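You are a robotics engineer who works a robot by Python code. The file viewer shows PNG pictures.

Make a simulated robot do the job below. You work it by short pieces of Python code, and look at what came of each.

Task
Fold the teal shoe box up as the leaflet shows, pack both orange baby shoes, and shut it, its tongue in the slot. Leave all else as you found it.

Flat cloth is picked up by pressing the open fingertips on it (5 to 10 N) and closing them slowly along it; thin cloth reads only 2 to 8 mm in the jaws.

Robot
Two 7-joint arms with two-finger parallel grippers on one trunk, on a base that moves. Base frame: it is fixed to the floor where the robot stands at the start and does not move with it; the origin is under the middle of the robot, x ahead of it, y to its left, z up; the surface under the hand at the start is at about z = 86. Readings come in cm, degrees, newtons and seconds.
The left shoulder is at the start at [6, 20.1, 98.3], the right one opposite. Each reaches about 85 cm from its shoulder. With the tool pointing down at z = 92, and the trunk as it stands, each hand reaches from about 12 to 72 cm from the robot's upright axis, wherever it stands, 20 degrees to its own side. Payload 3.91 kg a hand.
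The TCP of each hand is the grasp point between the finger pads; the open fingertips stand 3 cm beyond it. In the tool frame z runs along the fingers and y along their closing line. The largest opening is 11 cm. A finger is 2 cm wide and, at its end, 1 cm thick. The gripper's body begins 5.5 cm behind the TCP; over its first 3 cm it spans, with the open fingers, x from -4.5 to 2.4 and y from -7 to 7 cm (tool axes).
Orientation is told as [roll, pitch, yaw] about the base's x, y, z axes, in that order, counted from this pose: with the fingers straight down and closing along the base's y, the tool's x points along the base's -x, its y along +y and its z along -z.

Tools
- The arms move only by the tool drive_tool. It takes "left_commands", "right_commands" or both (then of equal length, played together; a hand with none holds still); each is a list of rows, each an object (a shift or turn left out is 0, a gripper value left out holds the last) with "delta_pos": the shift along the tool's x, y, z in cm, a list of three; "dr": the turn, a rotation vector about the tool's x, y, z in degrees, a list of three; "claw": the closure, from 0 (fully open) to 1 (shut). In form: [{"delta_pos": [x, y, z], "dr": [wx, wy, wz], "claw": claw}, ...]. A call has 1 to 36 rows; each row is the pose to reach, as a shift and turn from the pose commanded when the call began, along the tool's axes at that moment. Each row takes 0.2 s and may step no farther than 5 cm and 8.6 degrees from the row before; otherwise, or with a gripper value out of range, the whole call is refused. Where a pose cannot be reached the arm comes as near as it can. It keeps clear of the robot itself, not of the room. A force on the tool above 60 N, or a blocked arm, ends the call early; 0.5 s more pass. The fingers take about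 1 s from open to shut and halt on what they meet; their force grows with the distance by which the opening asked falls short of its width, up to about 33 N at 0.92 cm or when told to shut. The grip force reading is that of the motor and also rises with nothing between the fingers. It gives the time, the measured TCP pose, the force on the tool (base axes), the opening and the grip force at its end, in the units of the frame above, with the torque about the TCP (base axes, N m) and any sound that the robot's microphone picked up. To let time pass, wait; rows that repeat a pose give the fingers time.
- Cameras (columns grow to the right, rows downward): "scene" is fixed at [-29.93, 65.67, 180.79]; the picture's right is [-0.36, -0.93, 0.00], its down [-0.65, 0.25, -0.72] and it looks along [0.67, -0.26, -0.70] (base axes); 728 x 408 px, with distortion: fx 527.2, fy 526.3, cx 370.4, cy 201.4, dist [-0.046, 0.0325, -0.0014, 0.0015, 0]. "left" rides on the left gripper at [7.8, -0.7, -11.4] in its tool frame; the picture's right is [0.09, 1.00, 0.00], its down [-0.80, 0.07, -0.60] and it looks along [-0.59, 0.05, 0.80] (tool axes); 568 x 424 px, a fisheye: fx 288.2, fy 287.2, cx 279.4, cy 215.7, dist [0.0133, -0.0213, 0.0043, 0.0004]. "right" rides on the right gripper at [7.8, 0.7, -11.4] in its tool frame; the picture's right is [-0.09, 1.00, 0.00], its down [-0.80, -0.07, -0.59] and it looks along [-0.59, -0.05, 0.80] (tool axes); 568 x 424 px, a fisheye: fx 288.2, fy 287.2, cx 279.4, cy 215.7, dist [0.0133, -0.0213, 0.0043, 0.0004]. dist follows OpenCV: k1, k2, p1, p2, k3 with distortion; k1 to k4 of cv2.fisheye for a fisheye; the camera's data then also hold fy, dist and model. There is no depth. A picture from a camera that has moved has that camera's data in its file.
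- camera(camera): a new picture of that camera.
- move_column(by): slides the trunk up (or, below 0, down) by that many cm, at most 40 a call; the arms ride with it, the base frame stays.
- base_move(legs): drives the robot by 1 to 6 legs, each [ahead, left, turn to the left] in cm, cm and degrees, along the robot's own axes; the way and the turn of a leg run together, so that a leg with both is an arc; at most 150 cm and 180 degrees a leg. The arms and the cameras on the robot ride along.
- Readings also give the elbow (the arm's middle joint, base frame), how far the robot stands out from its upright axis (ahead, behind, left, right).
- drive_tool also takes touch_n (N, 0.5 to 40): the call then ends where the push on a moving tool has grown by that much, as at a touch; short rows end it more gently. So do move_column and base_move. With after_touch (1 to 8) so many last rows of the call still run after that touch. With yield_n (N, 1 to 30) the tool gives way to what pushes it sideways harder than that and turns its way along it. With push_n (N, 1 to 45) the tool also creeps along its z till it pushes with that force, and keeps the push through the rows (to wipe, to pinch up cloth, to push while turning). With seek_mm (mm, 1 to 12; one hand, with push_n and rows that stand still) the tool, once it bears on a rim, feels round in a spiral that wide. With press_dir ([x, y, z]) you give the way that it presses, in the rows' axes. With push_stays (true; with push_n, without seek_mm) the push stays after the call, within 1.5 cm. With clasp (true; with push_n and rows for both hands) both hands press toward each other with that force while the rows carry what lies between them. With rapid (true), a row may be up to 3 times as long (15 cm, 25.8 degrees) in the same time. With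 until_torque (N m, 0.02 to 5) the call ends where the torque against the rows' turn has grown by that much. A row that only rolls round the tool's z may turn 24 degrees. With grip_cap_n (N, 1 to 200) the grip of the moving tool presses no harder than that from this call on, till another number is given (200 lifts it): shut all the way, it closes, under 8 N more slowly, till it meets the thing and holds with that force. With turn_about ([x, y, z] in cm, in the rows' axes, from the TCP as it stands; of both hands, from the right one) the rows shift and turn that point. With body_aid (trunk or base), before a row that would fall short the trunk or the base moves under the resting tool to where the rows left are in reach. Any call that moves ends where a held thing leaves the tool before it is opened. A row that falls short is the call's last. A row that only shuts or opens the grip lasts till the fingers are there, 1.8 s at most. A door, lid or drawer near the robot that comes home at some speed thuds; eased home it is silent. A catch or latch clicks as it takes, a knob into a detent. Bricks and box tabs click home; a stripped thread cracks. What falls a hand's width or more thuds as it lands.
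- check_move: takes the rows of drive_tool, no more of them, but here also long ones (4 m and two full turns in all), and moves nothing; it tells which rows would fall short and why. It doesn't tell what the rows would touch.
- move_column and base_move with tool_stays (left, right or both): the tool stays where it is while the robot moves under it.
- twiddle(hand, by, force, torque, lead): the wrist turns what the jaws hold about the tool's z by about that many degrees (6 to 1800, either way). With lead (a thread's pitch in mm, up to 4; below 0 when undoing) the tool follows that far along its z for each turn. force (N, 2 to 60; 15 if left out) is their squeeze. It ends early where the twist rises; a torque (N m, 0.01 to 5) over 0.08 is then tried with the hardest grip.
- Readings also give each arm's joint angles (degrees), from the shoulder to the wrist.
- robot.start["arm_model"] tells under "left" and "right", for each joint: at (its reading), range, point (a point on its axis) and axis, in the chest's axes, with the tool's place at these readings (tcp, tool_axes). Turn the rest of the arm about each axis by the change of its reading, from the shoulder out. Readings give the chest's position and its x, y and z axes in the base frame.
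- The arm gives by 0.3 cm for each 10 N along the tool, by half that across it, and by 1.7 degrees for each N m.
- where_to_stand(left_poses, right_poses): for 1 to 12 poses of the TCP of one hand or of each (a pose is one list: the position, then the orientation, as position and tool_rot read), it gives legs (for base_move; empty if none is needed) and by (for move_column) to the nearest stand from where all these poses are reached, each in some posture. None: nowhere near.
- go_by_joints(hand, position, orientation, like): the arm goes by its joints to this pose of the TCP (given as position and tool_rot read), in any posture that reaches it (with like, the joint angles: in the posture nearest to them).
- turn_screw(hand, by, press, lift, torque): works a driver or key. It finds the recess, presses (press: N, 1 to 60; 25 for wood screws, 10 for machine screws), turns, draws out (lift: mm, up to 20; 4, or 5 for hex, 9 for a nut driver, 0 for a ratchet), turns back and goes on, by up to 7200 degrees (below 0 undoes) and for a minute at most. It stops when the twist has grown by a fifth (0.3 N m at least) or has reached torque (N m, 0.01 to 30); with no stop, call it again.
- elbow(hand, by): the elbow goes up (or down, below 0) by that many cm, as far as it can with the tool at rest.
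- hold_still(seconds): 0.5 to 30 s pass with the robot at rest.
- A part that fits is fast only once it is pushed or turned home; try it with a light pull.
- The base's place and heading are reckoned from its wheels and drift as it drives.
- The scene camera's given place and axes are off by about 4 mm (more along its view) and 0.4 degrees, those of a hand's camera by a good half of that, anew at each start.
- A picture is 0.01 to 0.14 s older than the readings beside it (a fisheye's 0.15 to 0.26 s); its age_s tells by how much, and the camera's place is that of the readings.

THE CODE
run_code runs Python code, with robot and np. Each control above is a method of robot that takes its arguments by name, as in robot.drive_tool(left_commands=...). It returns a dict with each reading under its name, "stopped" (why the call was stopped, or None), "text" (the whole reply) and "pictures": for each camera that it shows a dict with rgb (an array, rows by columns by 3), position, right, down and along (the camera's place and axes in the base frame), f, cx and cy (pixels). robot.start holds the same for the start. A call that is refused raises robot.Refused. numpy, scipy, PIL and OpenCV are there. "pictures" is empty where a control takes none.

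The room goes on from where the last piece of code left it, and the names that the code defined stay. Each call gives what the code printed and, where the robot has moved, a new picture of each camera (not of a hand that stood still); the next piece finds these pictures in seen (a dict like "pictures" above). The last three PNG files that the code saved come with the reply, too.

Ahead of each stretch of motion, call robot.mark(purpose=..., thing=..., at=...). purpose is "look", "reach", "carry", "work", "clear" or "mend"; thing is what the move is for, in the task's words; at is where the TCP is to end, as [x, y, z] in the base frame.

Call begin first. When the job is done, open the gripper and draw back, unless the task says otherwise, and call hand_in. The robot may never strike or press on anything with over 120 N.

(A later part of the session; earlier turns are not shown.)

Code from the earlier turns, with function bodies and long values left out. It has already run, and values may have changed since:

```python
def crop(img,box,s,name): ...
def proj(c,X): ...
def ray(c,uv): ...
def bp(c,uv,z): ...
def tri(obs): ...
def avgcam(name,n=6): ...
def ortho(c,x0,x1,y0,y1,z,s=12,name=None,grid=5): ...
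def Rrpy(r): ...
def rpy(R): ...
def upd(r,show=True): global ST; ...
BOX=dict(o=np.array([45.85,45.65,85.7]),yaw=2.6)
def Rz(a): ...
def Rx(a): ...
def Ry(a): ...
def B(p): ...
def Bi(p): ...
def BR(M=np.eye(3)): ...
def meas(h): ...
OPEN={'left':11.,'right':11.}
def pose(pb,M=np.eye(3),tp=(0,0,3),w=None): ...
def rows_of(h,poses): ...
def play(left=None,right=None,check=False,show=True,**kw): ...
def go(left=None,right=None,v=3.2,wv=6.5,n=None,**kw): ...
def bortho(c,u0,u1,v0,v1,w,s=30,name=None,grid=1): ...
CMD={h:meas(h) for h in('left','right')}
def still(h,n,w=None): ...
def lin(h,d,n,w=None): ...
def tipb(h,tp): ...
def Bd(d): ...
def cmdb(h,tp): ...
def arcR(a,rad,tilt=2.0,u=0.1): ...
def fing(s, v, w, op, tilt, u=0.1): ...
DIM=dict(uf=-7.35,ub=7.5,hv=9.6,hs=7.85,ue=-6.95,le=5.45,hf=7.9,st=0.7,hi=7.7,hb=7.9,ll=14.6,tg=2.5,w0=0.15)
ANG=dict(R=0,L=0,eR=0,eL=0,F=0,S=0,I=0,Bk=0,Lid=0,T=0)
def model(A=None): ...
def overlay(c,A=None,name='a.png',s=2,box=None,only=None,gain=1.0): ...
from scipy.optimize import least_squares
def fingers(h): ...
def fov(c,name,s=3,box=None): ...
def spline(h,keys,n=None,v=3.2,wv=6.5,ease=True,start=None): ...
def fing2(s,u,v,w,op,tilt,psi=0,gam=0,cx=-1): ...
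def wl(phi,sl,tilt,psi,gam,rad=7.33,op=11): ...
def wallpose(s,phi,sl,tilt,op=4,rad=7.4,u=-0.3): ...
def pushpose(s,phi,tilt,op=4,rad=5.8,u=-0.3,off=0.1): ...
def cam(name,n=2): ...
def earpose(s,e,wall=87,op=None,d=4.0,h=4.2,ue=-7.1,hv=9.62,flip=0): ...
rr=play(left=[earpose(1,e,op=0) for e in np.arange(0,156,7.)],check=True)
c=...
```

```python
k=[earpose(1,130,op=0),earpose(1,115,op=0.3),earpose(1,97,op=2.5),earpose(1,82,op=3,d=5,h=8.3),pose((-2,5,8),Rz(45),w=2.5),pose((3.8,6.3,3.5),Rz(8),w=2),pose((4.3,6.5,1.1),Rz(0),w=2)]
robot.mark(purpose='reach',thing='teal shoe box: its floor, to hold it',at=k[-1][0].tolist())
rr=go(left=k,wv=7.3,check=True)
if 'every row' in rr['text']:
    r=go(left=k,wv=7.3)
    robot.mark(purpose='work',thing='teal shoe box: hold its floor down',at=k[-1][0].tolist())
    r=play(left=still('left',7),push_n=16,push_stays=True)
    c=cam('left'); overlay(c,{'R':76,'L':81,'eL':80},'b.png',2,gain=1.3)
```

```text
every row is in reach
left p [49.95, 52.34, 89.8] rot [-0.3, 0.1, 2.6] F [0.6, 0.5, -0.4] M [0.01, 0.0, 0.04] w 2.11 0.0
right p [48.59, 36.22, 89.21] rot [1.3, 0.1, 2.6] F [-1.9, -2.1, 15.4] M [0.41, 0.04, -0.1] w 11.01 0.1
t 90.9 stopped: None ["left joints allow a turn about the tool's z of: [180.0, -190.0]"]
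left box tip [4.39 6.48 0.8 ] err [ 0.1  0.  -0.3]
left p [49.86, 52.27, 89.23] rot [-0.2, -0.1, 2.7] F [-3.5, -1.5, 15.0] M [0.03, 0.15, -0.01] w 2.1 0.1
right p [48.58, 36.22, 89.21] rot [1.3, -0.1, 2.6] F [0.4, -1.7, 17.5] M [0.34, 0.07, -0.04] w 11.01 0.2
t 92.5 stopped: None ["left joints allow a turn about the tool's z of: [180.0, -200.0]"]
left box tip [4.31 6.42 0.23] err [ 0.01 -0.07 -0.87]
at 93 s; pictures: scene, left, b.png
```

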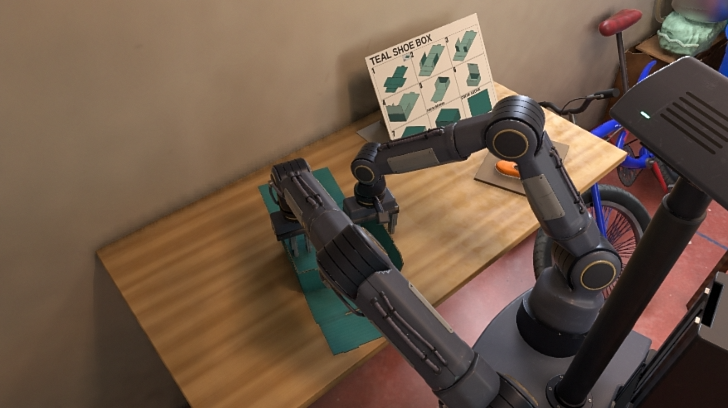

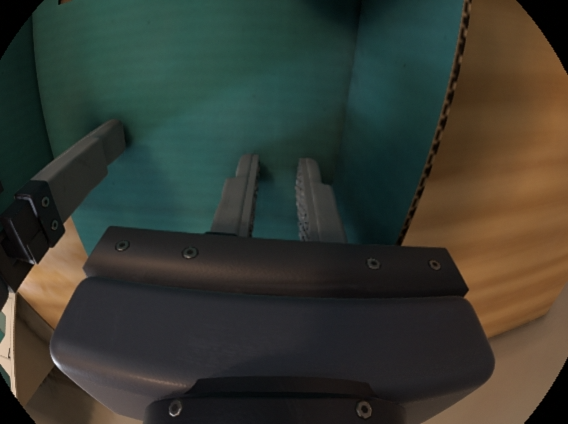

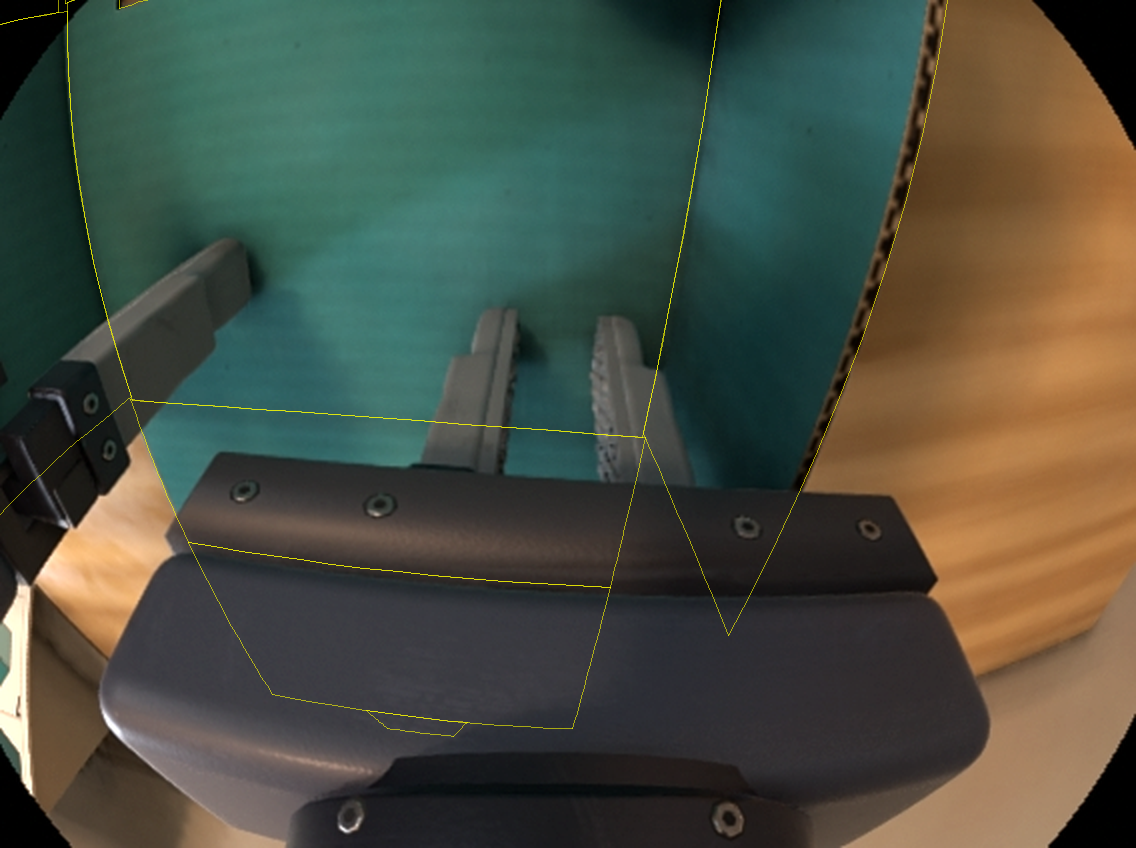

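```python
def unpress(h,dz=0.6):
    p,R=meas(h); CMD[h]=(p-[0,0,dz],R)
unpress('right'); CMD['right']=(CMD['right'][0],Rrpy([0.3,0,2.6]))
k=[pose((1.5,-9.6,2.5),w=11),pose((-4,-9.8,4.2),Rx(2),w=8.5),earpose(-1,0,op=6)]
robot.mark(purpose='reach',thing='teal shoe box: right ear',at=k[-1][0].tolist())
q=spline('right',k,v=2.5); r=play(right=q+[q[-1]])
c=cam('right'); overlay(c,{'R':76,'L':82,'eL':80},'a.png',2,gain=1.3)
rr=play(right=[earpose(-1,e,op=0) for e in np.arange(0,150,7.)],check=True)
```

```text
left p [49.87, 52.27, 89.23] rot [-0.3, 0.0, 2.7] F [-5.4, -2.3, 15.2] M [0.02, 0.19, 0.04] w 2.1 0.0
right p [35.16, 35.1, 93.12] rot [2.7, 0.0, 2.5] F [-1.1, -0.4, -0.1] M [-0.03, 0.01, -0.01] w 6.08 0.1
t 95.0 stopped: None ["right joints allow a turn about the tool's z of: [160.0, -280.0]"]
right box tip [-11.16  -9.91   4.12] err [-0.05 -0.06 -0.32]
every row is in reach
at 95 s; pictures: scene, right, a.png
```

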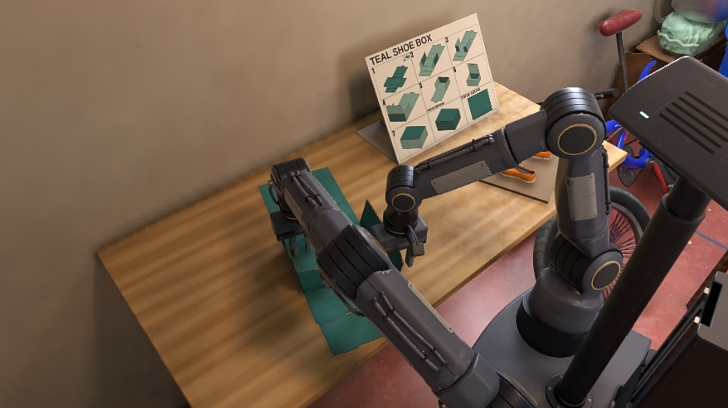

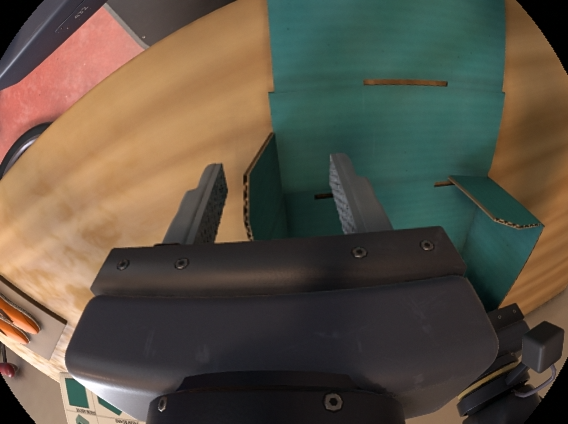

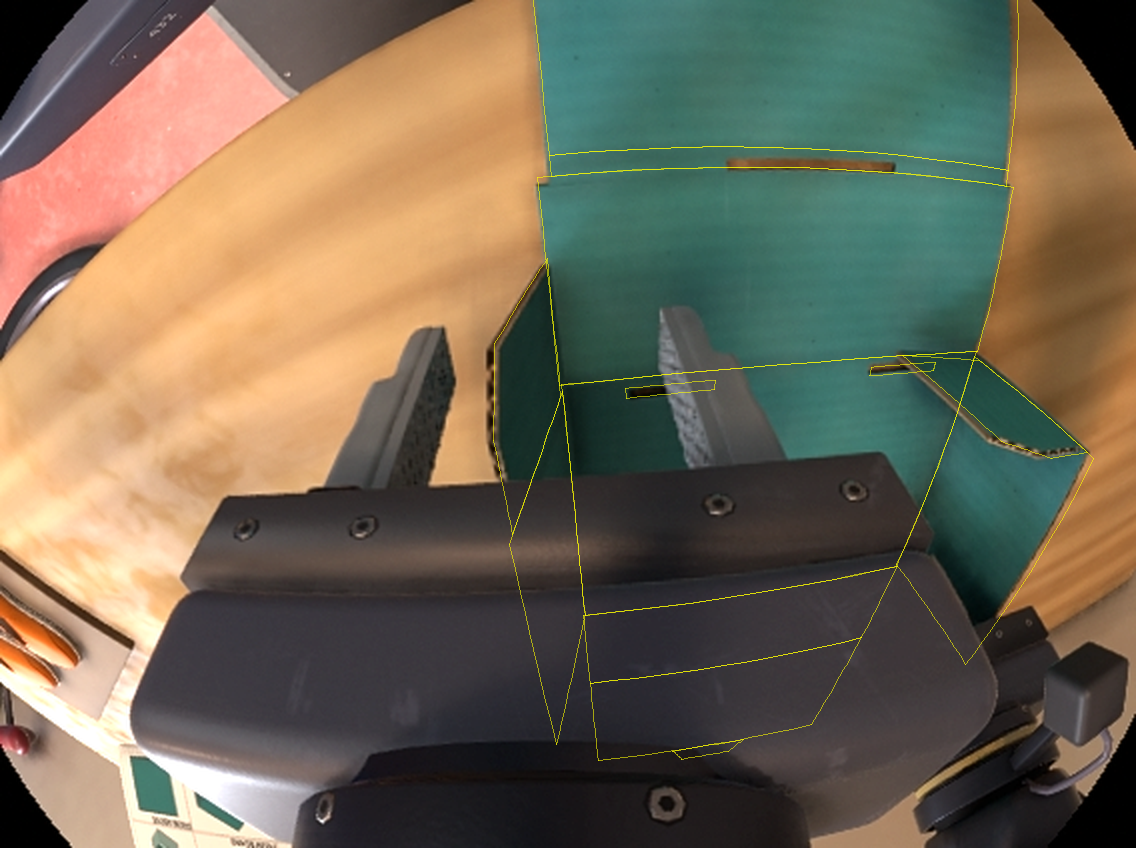

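```python
CMD['right']=(CMD['right'][0]-[0,0,0.25],CMD['right'][1])
robot.mark(purpose='work',thing='teal shoe box: fold the right ear in',at=earpose(-1,146)[0].tolist())
E=lambda e,op=0,**k: earpose(-1,e,op=op,ue=-7.0,hv=9.6,**k)
r=play(right=[E(0,o) for o in(4,2,1,0,0)],grip_cap_n=16,show=False)
r=play(right=[E(e) for e in [3,9]+list(np.arange(16,130,7.5))+[135,140,144,146,147]],until_torque=0.7)
if not r['stopped']: r=upd(robot.hold_still(seconds=3))
```

```text
left p [49.84, 52.26, 89.24] rot [-0.2, 0.0, 2.3] F [-2.9, -0.8, 15.8] M [0.05, 0.09, -0.11] w 2.1 0.1
right p [42.42, 37.84, 93.54] rot [-3.2, 1.5, -144.5] F [3.6, 2.0, -1.4] M [0.2, 0.32, 0.12] w 0.25 16.8
t 103.3 stopped: None ["right joints allow a turn about the tool's z of: [10.0, -360.0]"]
right box tip [-3.81 -7.46  4.55] err [-0.14  0.15 -0.01]
left p [49.83, 52.26, 89.24] rot [-0.4, -0.2, 2.3] F [-3.4, -1.8, 15.2] M [0.04, 0.08, -0.11] w 2.1 0.1
right p [42.38, 37.86, 93.54] rot [-3.1, 1.5, -144.4] F [2.1, 1.5, -1.7] M [0.17, 0.31, 0.07] w 0.25 17.7
t 106.3 stopped: None []
at 106 s; pictures: scene, right
```

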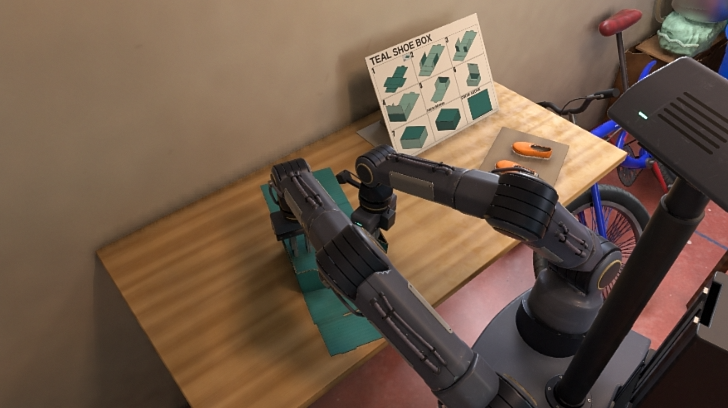

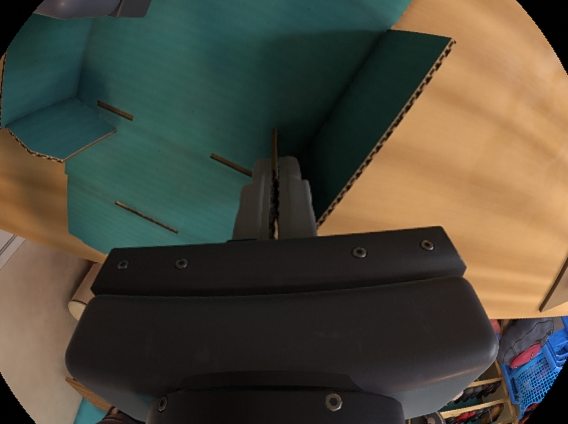

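```python
k=[E(130),E(115,0.3),E(97,2.5),E(82,3,d=5,h=8.6),pose((-7,-7,10.5),Rz(-45),w=5),pose((-5,-12.5,10),Rz(0),w=7.8)]
robot.mark(purpose='clear',thing='teal shoe box: right ear',at=k[-1][0].tolist())
r=go(right=k,wv=7.3)
c=cam('right'); overlay(c,{'R':76,'L':82,'eL':80,'eR':80},'a.png',2,gain=1.3)
p0=meas('left')[0]
k=[(CMD['left'][0]+[-7,-2.3,0],CMD['left'][1],None)]
robot.mark(purpose='work',thing='teal shoe box: slide its front panel over the table edge',at=k[0][0].tolist())
q=[(a,b,None) for a,b,_ in spline('left',k,v=1.0)]
r=play(left=q+[q[-1]],push_n=11)
print(meas('left')[0]-p0); BOX['o'][:2]+=(meas('left')[0]-p0)[:2]
c=cam('right'); overlay(c,{'R':76,'L':82,'eL':80,'eR':80},'b.png',2,gain=1.3)
```

```text
left p [49.86, 52.25, 89.23] rot [-0.3, -0.1, 2.6] F [-3.2, -2.4, 17.8] M [0.03, 0.12, 0.05] w 2.1 0.1
right p [39.07, 39.62, 94.98] rot [-0.4, 2.9, -89.5] F [-0.6, 0.2, -0.6] M [0.0, 0.01, 0.04] w 2.6 0.0
t 108.7 stopped: None ['right hand out of reach, approached as far as the arm can: row 10 (row 10: the arm would meet the other arm; short by 1.5 cm and 4.0 degrees)', "right joints allow a turn about the tool's z of: [0.0, -350.0]"]
right box tip [-7.06 -5.56  5.98] err [-2.35  6.68 -4.02]
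left p [47.36, 51.62, 89.44] rot [-0.1, -0.5, 2.5] F [3.0, 1.9, 11.3] M [0.07, -0.07, -0.03] w 2.11 0.5
right p [39.1, 39.63, 94.94] rot [-0.4, 3.0, -89.7] F [-0.2, 0.2, -0.1] M [-0.01, 0.01, -0.01] w 2.6 0.5
t 110.7 stopped: None ["left hand out of reach, approached as far as the arm can: row 5 (row 5: the arm would meet the robot's body; short by 0.6 cm and 0.0 degrees)", "left joints allow a turn about the tool's z of: [190.0, -20.0]"]
left box tip [1.81 5.89 0.44] err [4.5  1.65 0.21]
[-2.5  -0.63  0.21]
at 111 s; pictures: scene, right, left, a.png, b.png
```

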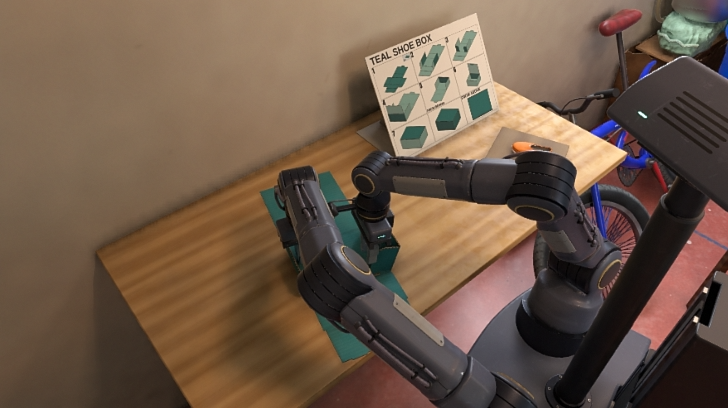

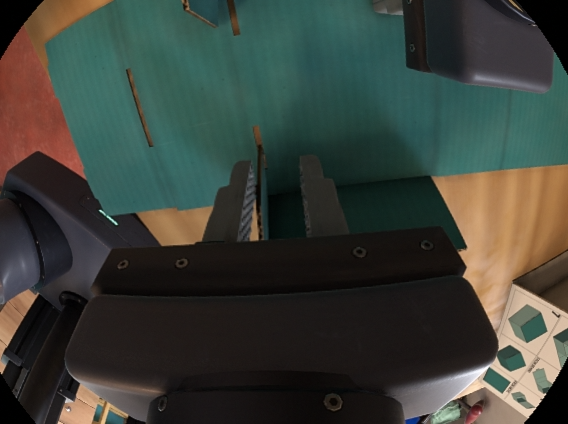

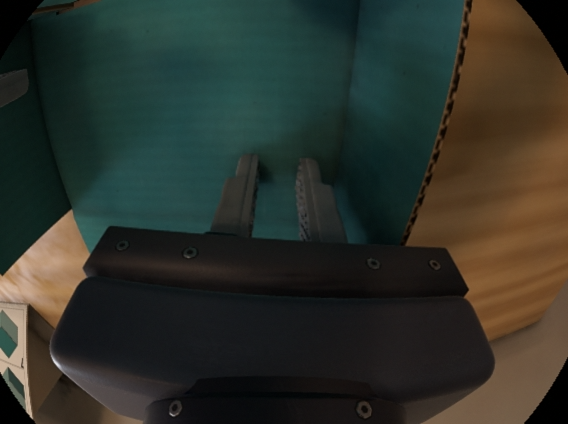

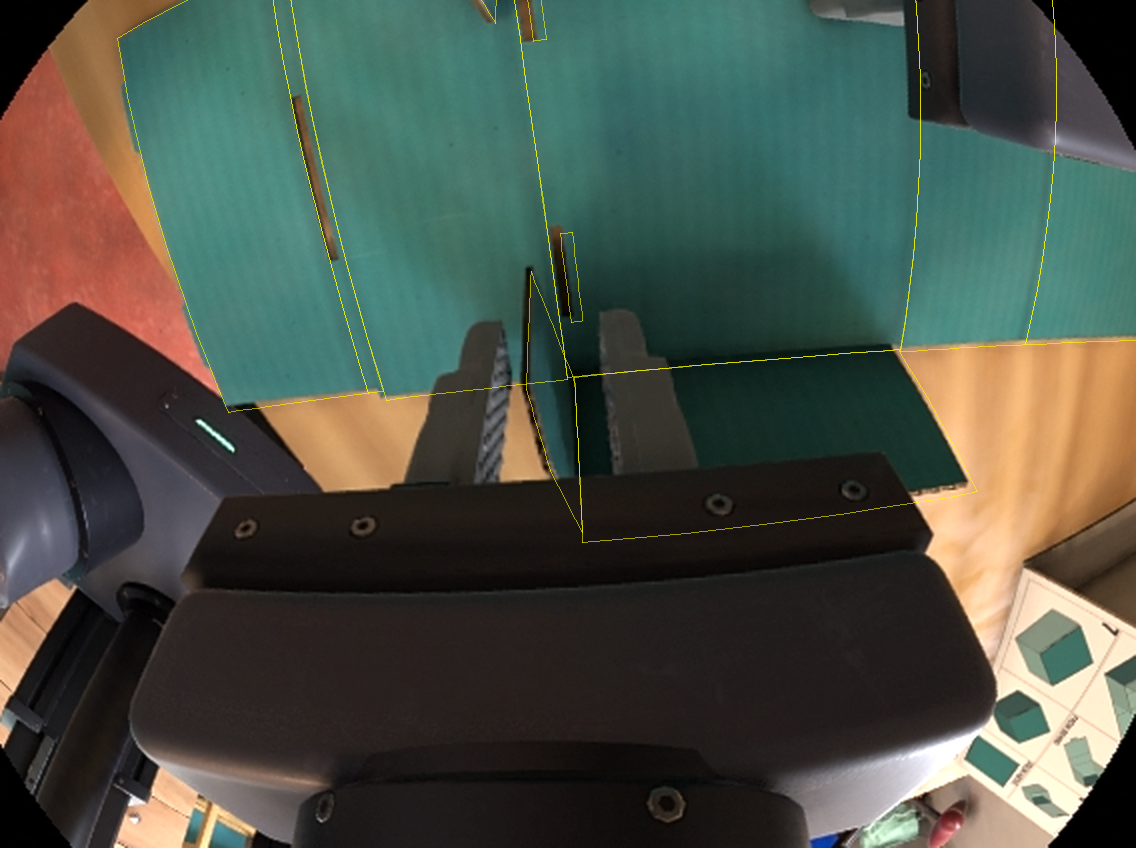

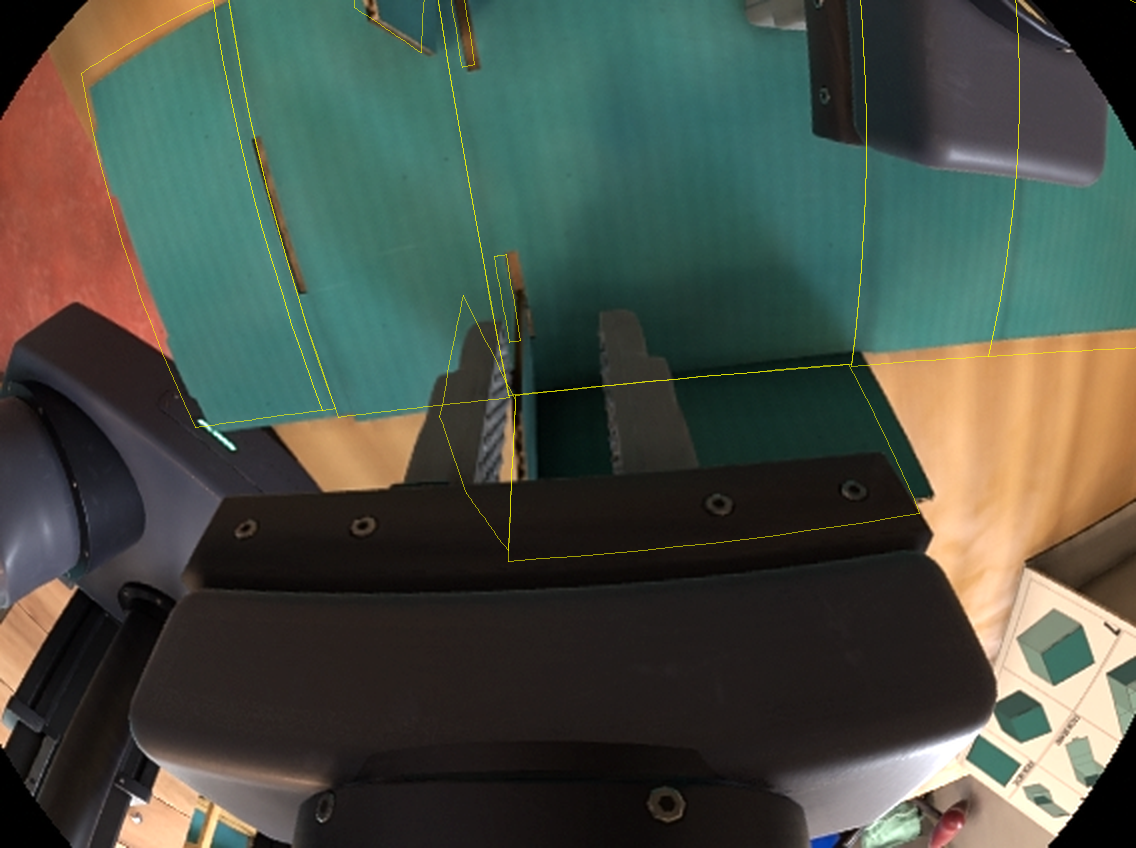

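```python
class Short(Exception): pass
def play(left=None,right=None,check=False,show=True,pre=True,**kw):
    a={}
    if left: a['left_commands']=rows_of('left',left)
    if right: a['right_commands']=rows_of('right',right)
    if check or pre:
        r=robot.check_move(**a)
        if check: print(r['text']); return r
        if 'every row' not in r['text']: raise Short(r['text'])
    r=upd(robot.drive_tool(**a,**kw),show); short='out of reach' in r['text']
    for h,q in(('left',left),('right',right)):
        if q:
            if short or r['stopped'] or 'push_n' in kw or 'yield_n' in kw: CMD[h]=meas(h)
            else: CMD[h]=(q[-1][0].copy(),q[-1][1].copy())
            ww=[x[2] for x in q if x[2] is not None]
            if ww: OPEN[h]=ww[-1]
            if show: print(h,'box tip',Bi(meas(h)[0]+3*meas(h)[1][:,2]),'err',meas(h)[0]-q[-1][0])
    if short: raise Short(r['text'])
    return r
CMD['right']=meas('right'); OPEN['right']=2.6
p,R=CMD['right']
k=[(p+[-0.8,-1.2,1.8],R,3),(p+[-1.5,-2.6,4.0],Rz(6)@R,3.5),(p+[-2,-7,4.6],Rz(45)@R,5.5),(p+[-2,-11,4.6],Rz(93)@R,7.8)]
robot.mark(purpose='clear',thing='teal shoe box: right ear',at=k[-1][0].tolist())
r=go(right=k,wv=7.3)
c=cam('right'); overlay(c,{'R':76,'L':82,'eL':80,'eR':80},'b.png',2,gain=1.3)
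```

```text
left p [47.33, 51.61, 89.44] rot [-0.1, -0.4, 2.5] F [2.6, 2.1, 11.6] M [0.08, 0.01, -0.03] w 2.11 0.5
right p [37.16, 28.47, 99.4] rot [-0.3, 2.8, 3.1] F [-0.3, 0.5, 0.5] M [0.03, -0.03, 0.03] w 7.74 0.0
t 114.4 stopped: None ["right joints allow a turn about the tool's z of: [180.0, -240.0]"]
right box tip [ -7.08 -16.27  10.4 ] err [ 0.06 -0.16 -0.14]
at 114 s; pictures: scene, right, b.png
```

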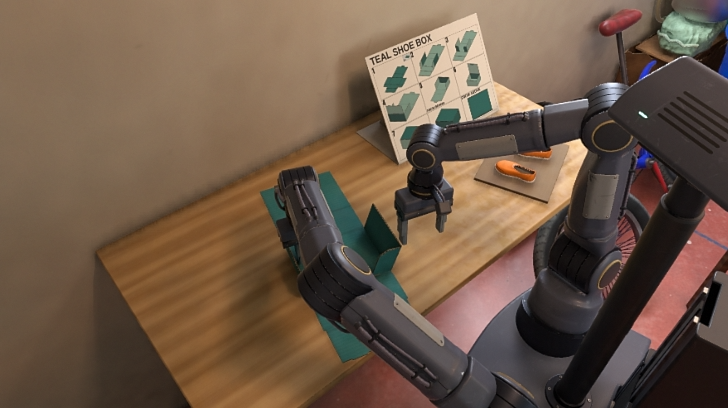

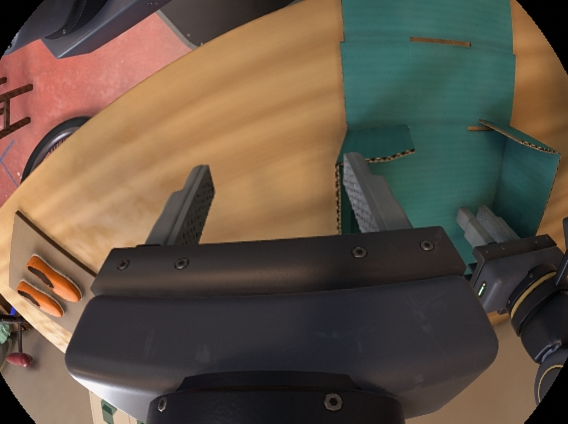

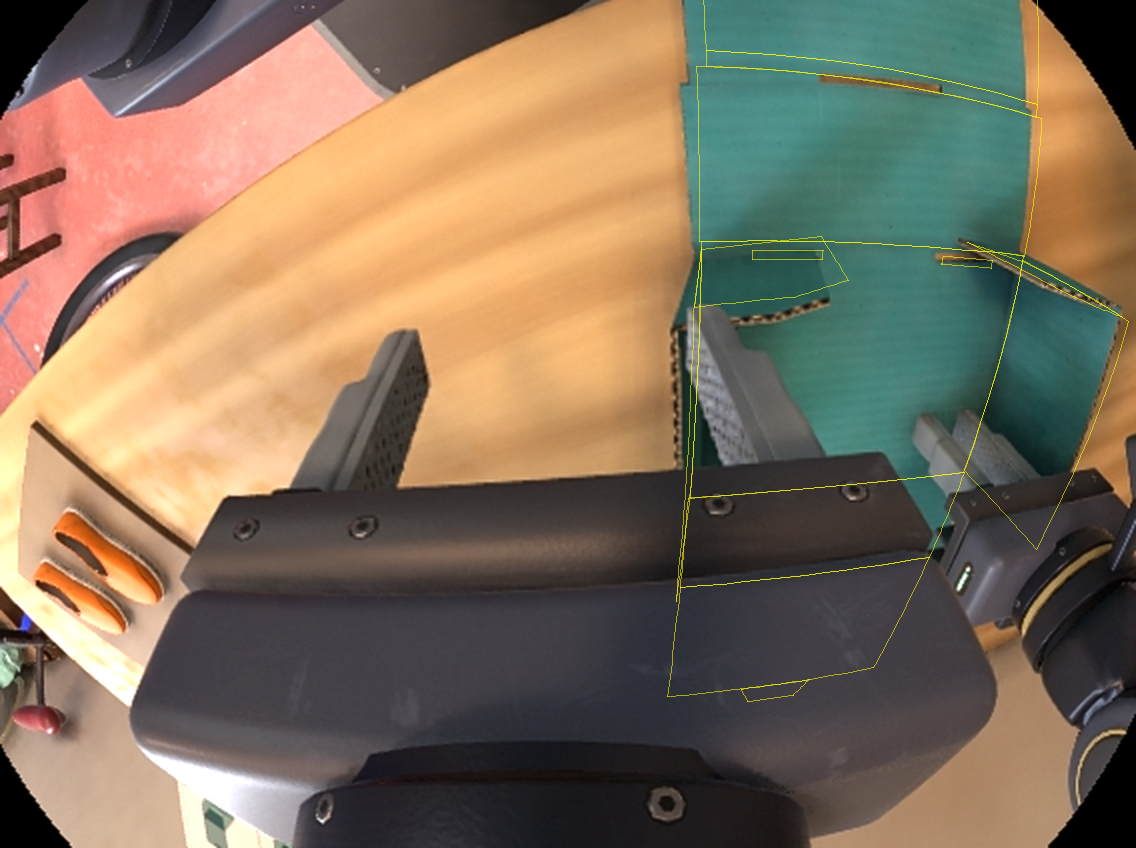

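```python
p0=meas('left')[0]
k=[(CMD['left'][0]+[-4.6,-1.6,0],CMD['left'][1],None)]
robot.mark(purpose='work',thing='teal shoe box: slide its front panel over the table edge',at=k[0][0].tolist())
q=[(a,b,None) for a,b,_ in spline('left',k,v=1.0)]
r=play(left=q+[q[-1]],push_n=11)
print(meas('left')[0]-p0); BOX['o'][:2]+=(meas('left')[0]-p0)[:2]
cR=cam('right',3); cL=cam('left',3); crop(cR['rgb'],(268,0,568,260),4,'a.png'); overlay(cL,{'R':76,'L':82,'eL':80,'eR':83},'b.png',2,gain=1.3)
```

```text
left p [42.95, 49.95, 89.27] rot [-0.1, -0.4, 2.4] F [3.9, 1.6, 11.0] M [0.1, -0.07, -0.05] w 2.11 0.7
right p [37.12, 28.5, 99.44] rot [-0.3, 2.9, 3.1] F [0.2, 0.8, 0.0] M [0.01, -0.01, 0.03] w 7.74 0.0
t 116.6 stopped: None ["left joints allow a turn about the tool's z of: [190.0, -210.0]"]
left box tip [-0.16  4.94  0.27] err [ 0.19 -0.07 -0.17]
[-4.38 -1.66 -0.17]
at 117 s; pictures: scene, left, a.png, b.png
```

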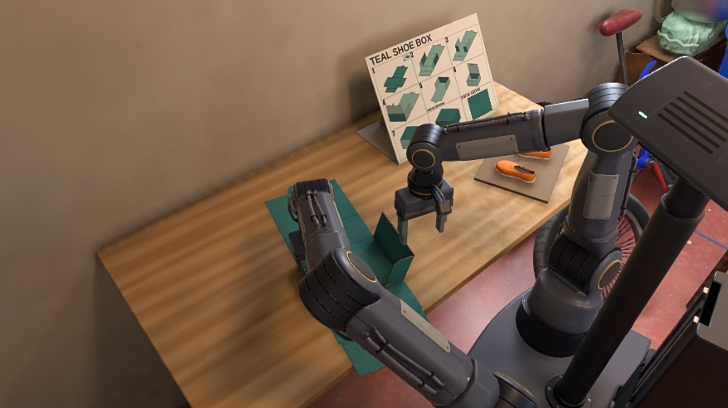

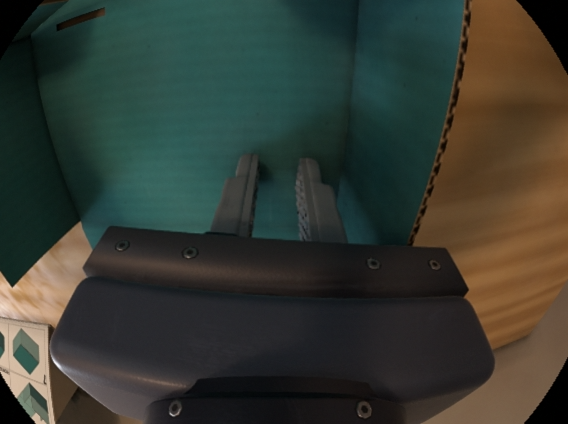

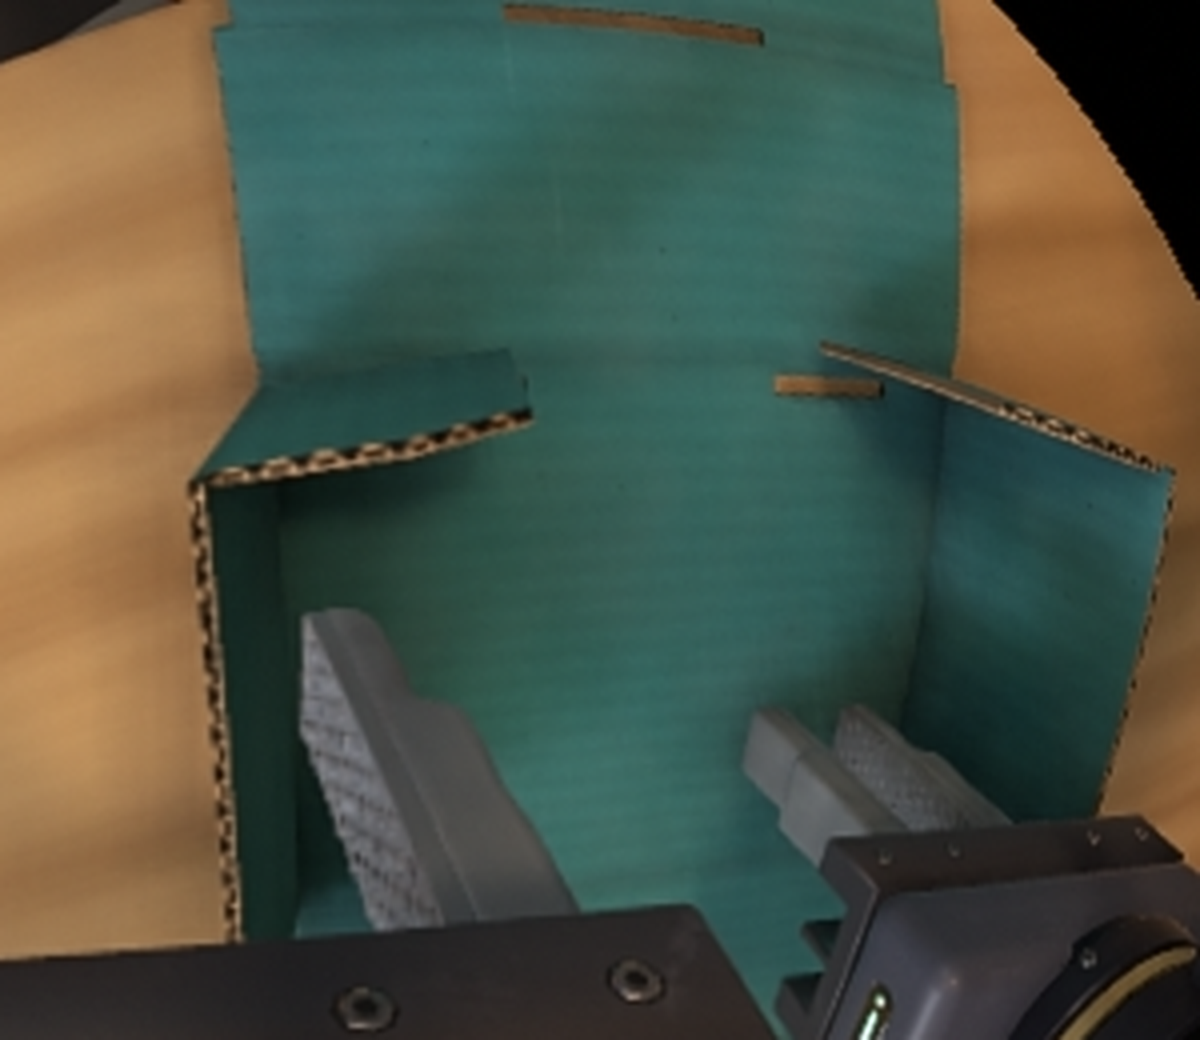

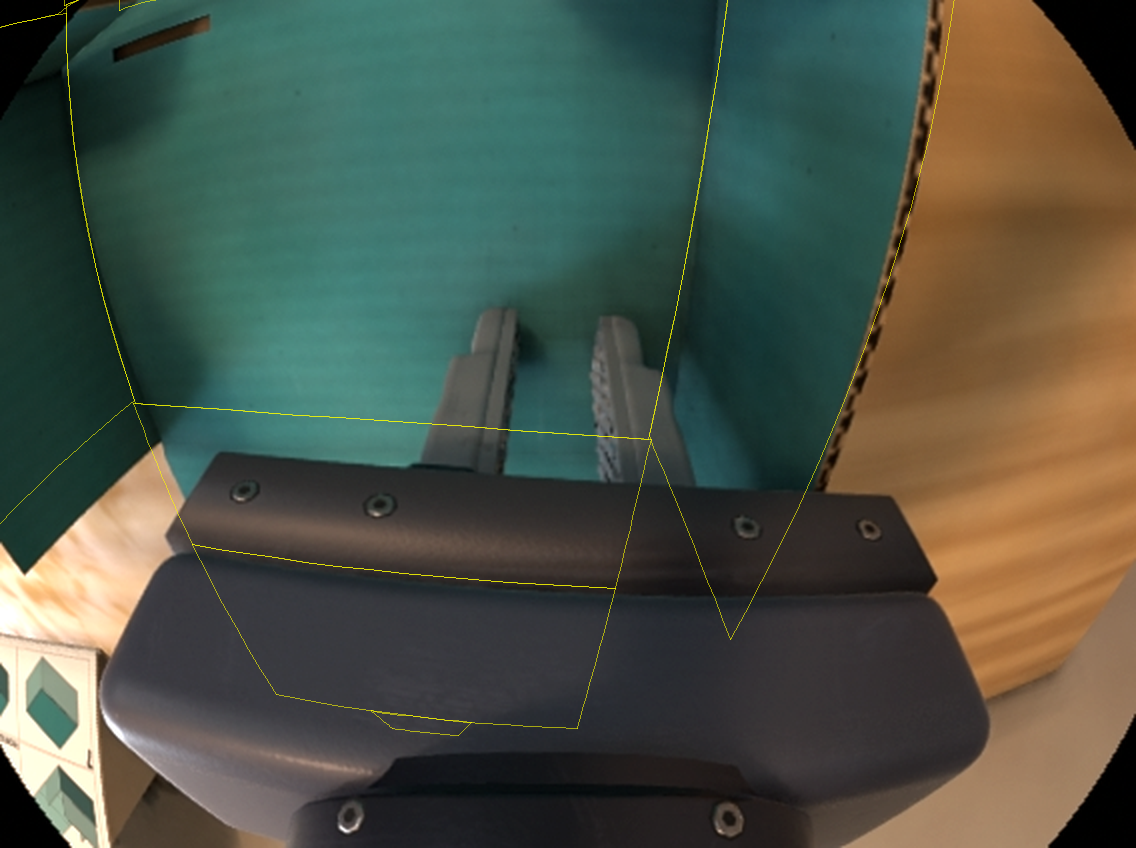

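```python
def px(x,y,s,box=(0,0)): return np.array([box[0]+x/s-.5,box[1]+y/s-.5])
def fit(obs,names=(),dims=(),posefree=True):
    def setx(x):
        i=0
        if posefree: BOX['o'][:2]=x[:2]; BOX['yaw']=x[2]; i=3
        for n in names: ANG[n]=x[i]; i+=1
        for n in dims: DIM[n]=x[i]; i+=1
    def res(x):
        setx(x); m=model(); return np.concatenate([proj(c,B(f(m)))[0]-uv for c,f,uv in obs])
    x0=([*BOX['o'][:2],BOX['yaw']] if posefree else [])+[ANG[n] for n in names]+[DIM[n] for n in dims]
    s=least_squares(res,x0); e=res(s.x); print(BOX,{n:round(ANG[n],1) for n in names},{n:round(DIM[n],2) for n in dims}); print(e.reshape(-1,2).round(1).tolist())
ANG.update(R=76,L=82,eL=80,eR=83)
b=(268,0)
obs=[(cR,lambda m:m['F'][3],px(213,30,4,b)),(cR,lambda m:m['F'][2],px(957,86,4,b)),
(cR,lambda m:m['slotL'][0],px(775,376,4,b)),(cR,lambda m:m['slotL'][2],px(884,398,4,b)),
(cR,lambda m:m['L'][3],px(1170,469,4,b)),(cR,lambda m:m['R'][3],px(197,484,4,b)),
(cR,lambda m:m['eL'][4],px(821,345,4,b)),(cR,lambda m:m['eR'][3],px(531,413,4,b)),(cR,lambda m:m['eR'][4],px(510,350,4,b)),
(cL,lambda m:m['R'][1],px(161,442,2)),(cL,lambda m:m['R'][2],px(24,574,2)),(cL,lambda m:m['slotR'][0],px(210,15,2)),(cL,lambda m:m['slotR'][2],px(113,62,2))]
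fit(obs,('R','L','eL','eR'),('hf','hs'))
overlay(cR,None,'a.png',2,gain=1.3); overlay(cam('scene'),None,'b.png',4,(230,150,480,408))
print(B(model()['I']))
```

```text
{'o': array([40.12, 43.65, 86.  ]), 'yaw': np.float64(6.423368269312727)} {'R': np.float64(73.9), 'L': np.float64(84.8), 'eL': np.float64(81.4), 'eR': np.float64(82.3)} {'hf': np.float64(7.71), 'hs': np.float64(7.87)}
[[-1.4, -0.3], [0.0, 0.6], [0.6, -0.1], [0.2, -0.1], [1.1, 1.3], [-1.0, -0.5], [-1.2, -0.2], [0.9, -0.3], [-1.1, 0.4], [0.5, -1.7], [1.3, -0.3], [-0.3, 0.4], [1.7, 0.1]]
[[25.55 32.65 86.25]
 [23.47 51.13 86.25]
 [15.77 50.27 86.25]
 [17.85 31.78 86.25]]
at 117 s; pictures: a.png, b.png
```

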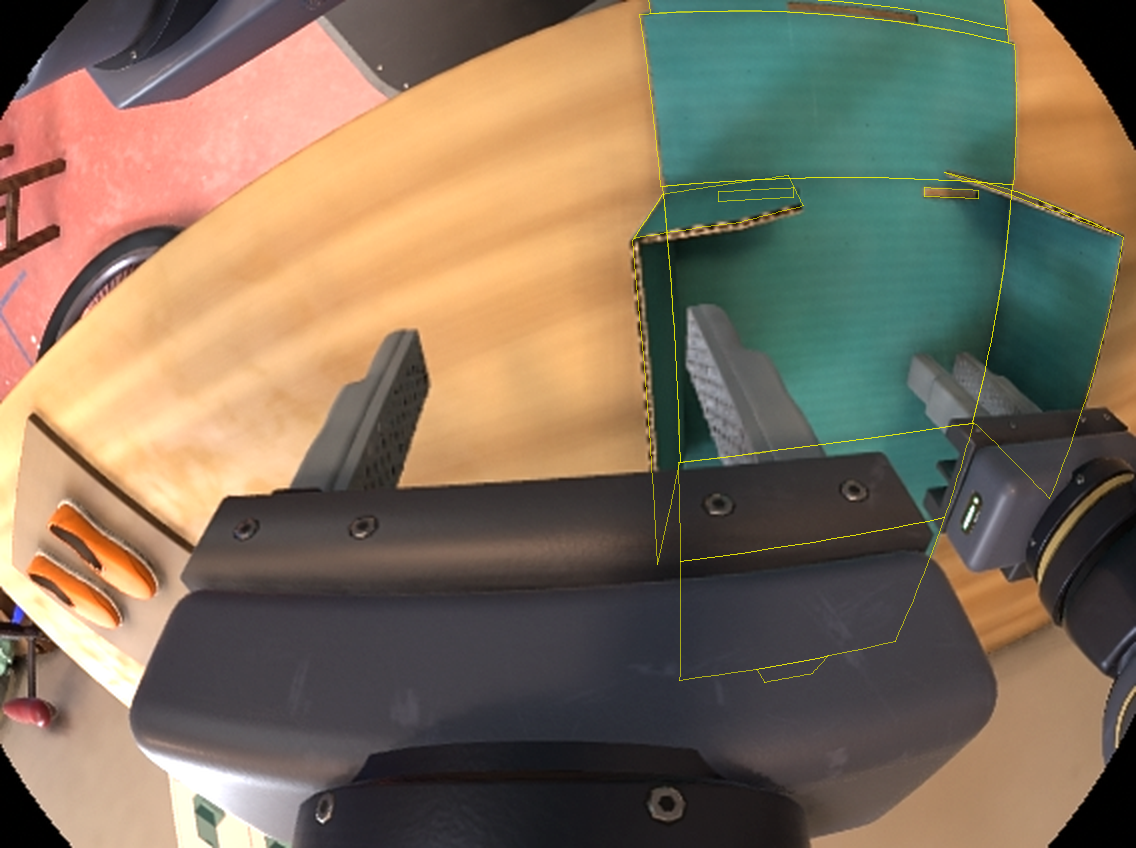

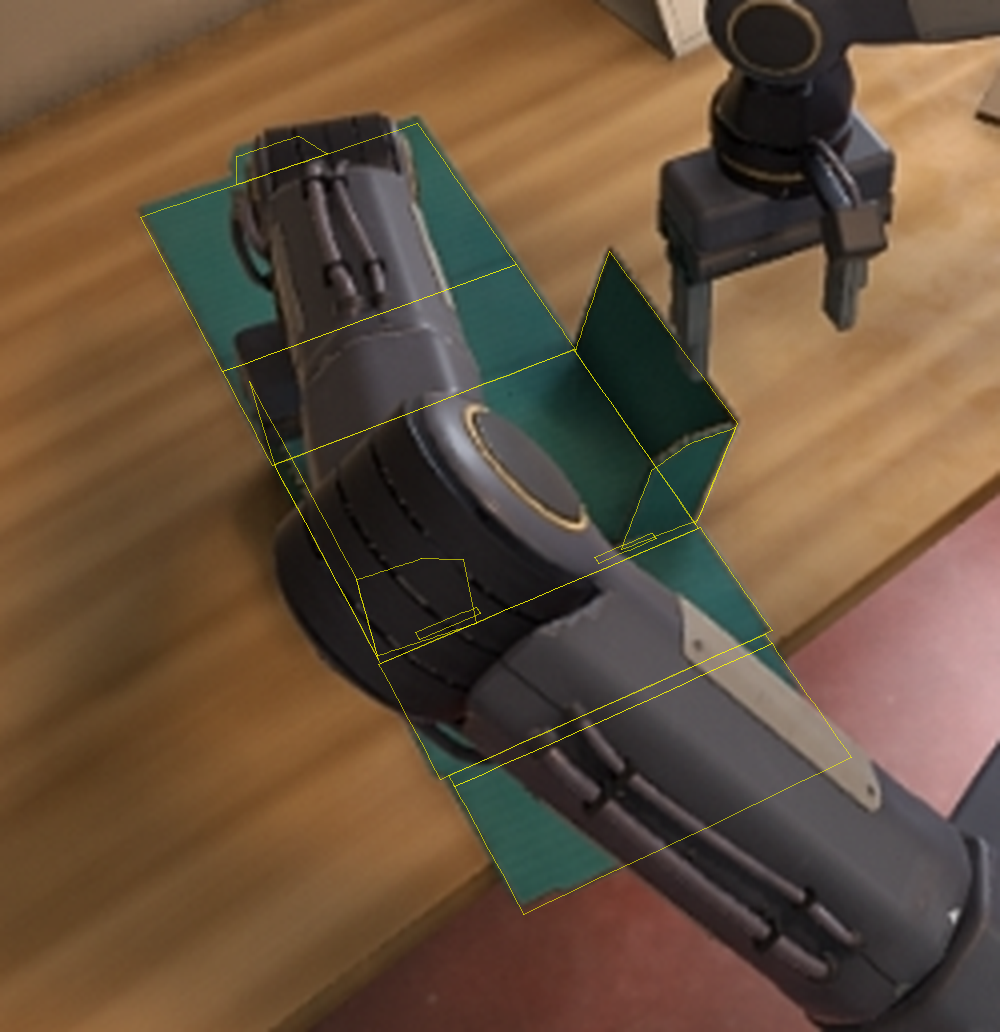

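```python
DIM.update(st=0.85,hi=7.8,hf=7.75)
unpress('left',0.45); OPEN['left']=2
ML=Rz(40)@Rx(-50)
pl=Bi(meas('left')[0]); 
kl=[pose((pl[0]-0.5,pl[1],6),Rz(-3),w=1.5),pose((pl[0]-4,pl[1]+2,10.5),Rz(4)@Rx(-8),w=0.5),pose((-14,13,9),Rz(24)@Rx(-32),w=0.5),pose((-24.5,12.3,1.5),ML,w=0.5),pose((-25,11.3,-3.0),ML,w=0.5)]
MR=Ry(17)@Rx(-2.5)
def rh(u,v,w,op=7.9): return pose((u,v,w),MR,tp=(0,op/2,3),w=op)
kr=[pose((-2.5,-14.5,10.6),Ry(6),w=7.9),pose((0,-13.5,10.6),Ry(11),w=7.9),rh(3.0,-6.5,9.8),rh(3.4,-5.3,5),rh(3.4,-4.5,1.3)]
print(BR(MR)[:,2],BR(ML)[:,2])
r=go(kl,kr,check=True)
```

```text
[-0.29 -0.08 -0.96] [ 0.55 -0.53 -0.64]
every row is in reach
at 117 s; pictures: scene
```

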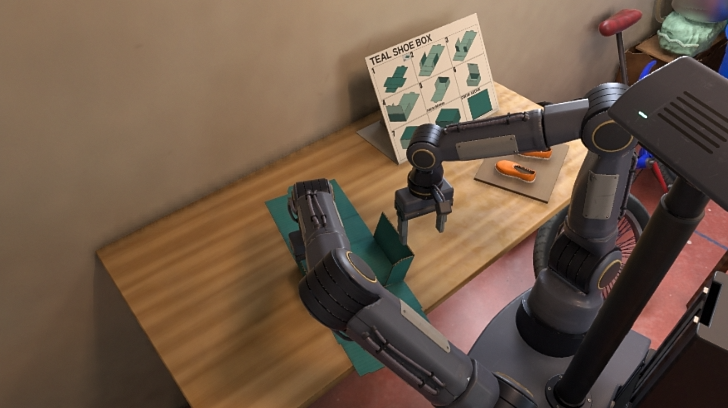

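```python
def hand_boxes(op):
    bx={}
    for s,n in((-1,'f-'),(1,'f+')):
        a,b=sorted((s*op/2,s*(op/2+1))); bx[n]=([-1,a,0],[1,b,3.0])
        a,b=sorted((s*op/2,s*(op/2+1.6))); bx[n+'u']=([-1.1,a,-5.5],[1.1,b,0])
    bx['body']=([-4.5,-7,-11.5],[2.4,7,-5.5]); bx['wrist']=([-5,-5,-26],[5,5,-11.5]); bx['cam']=([6,-2.6,-16],[11,2.6,-10.3])
    return {k:(np.array(a),np.array(b)) for k,(a,b) in bx.items()}
def cloud(A=None,skip=()):
    pts={}
    for k,P in model(A).items():
        if k.startswith('slot') or k in skip: continue
        L=[]
        for i in range(1,len(P)-1):
            a,b=np.meshgrid(np.linspace(0,1,45),np.linspace(0,1,45)); m=a+b<=1.0001
            L.append(P[0]+a[m][:,None]*(P[i]-P[0])+b[m][:,None]*(P[i+1]-P[0]))
        pts[k]=B(np.vstack(L))
    a,b=np.meshgrid(np.arange(35.0,90,0.7),np.arange(-50,68,0.7)); n=np.array([0.94,0.342,0]); t=np.array([-0.342,0.94,0])
    if 'table' not in skip:
        T=a.ravel()[:,None]*n+b.ravel()[:,None]*t+[0,0,86]; e=35.0*n+np.arange(-50,68,0.4)[:,None]*t
        pts['table']=np.vstack([T]+[e+[0,0,z] for z in np.arange(82.5,86.1,0.5)])
    return pts
def dist_pose(ps,pts,op=None):
    p,R,w=ps; w=op if w is None else w; out=[]
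    for k,X in pts.items():
        X=X[np.linalg.norm(X-p,axis=1)<32]
        if not len(X): continue
        Y=(X-p)@R
        for n,(a,b) in hand_boxes(w).items():
            d=np.maximum(a-Y,Y-b); dd=np.linalg.norm(np.maximum(d,0),axis=1)+np.minimum(d.max(1),0); out.append((round(float(dd.min()),2),n,k))
    return sorted(out)
def clear(q,A=None,skip=(),op=None,top=2,lim=1.5):
    pts=cloud(A,skip) if not callable(A) else None
    for i,ps in enumerate(q):
        d=[x for x in dist_pose(ps,pts or cloud(A(i),skip),op)[:top] if x[0]<lim]
        if d: print(i,d)
ql=spline('left',kl); qr=spline('right',kr,len(ql)); print(len(ql)); clear(ql); print(); clear(qr)
```

```text
19
0 [(0.94, 'f+', 'floor'), (0.95, 'f-', 'floor')]

13 [(1.23, 'f-', 'R'), (1.23, 'f-u', 'R')]
14 [(0.93, 'f-u', 'R'), (1.06, 'f-', 'R')]
15 [(0.64, 'f-u', 'R'), (1.13, 'f-', 'R')]
16 [(0.42, 'f-u', 'R'), (1.2, 'f-', 'R')]
17 [(0.29, 'f-u', 'R'), (0.85, 'f+', 'floor')]
18 [(0.26, 'f-u', 'R'), (0.72, 'f+', 'floor')]
at 117 s; pictures: none, as the robot has not moved
```

```python
robot.mark(purpose='reach',thing='teal shoe box: front wall',at=kl[-1][0].tolist())
r=play(ql,qr)
Rr=CMD['right'][1]
robot.mark(purpose='work',thing='teal shoe box: hold its floor down',at=kr[-1][0].tolist())
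r=play(right=still('right',9),push_n=24,push_stays=True,press_dir=(Rr.T@[0,0,-1]).tolist())
cR=cam('right',2); cL=cam('left',2); overlay(cR,None,'a.png',2,gain=1.3); overlay(cL,None,'b.png',2,gain=1.3)
```

```text
left p [12.01, 53.66, 85.0] rot [-49.9, 0.5, 46.4] F [0.1, -0.4, -0.7] M [0.01, -0.01, -0.04] w 0.51 0.2
right p [45.32, 35.8, 90.16] rot [-2.4, 16.9, 6.4] F [0.1, 0.2, -0.1] M [0.01, 0.0, 0.01] w 7.74 0.1
t 120.8 stopped: None ["left joints allow a turn about the tool's z of: [220.0, -230.0]", "right joints allow a turn about the tool's z of: [170.0, -250.0]"]
left box tip [-25.36  11.32  -2.93] err [-0.34 -0.01  0.07]
right box tip [ 3.41 -8.51  1.29] err [-0.03 -0.07 -0.17]
left p [11.94, 53.58, 85.04] rot [-49.8, 0.5, 46.4] F [-1.0, 0.5, 0.1] M [0.02, -0.03, -0.02] w 0.51 0.0
right p [45.43, 35.76, 89.47] rot [-1.0, 17.0, 7.0] F [-2.2, -8.2, 24.1] M [0.7, 0.21, 0.14] w 7.87 0.1
t 122.8 stopped: None ["right joints allow a turn about the tool's z of: [170.0, -250.0]"]
right box tip [ 3.51 -8.49  0.6 ] err [ 0.08 -0.11 -0.86]
at 123 s; pictures: scene, right, left, a.png, b.png
```

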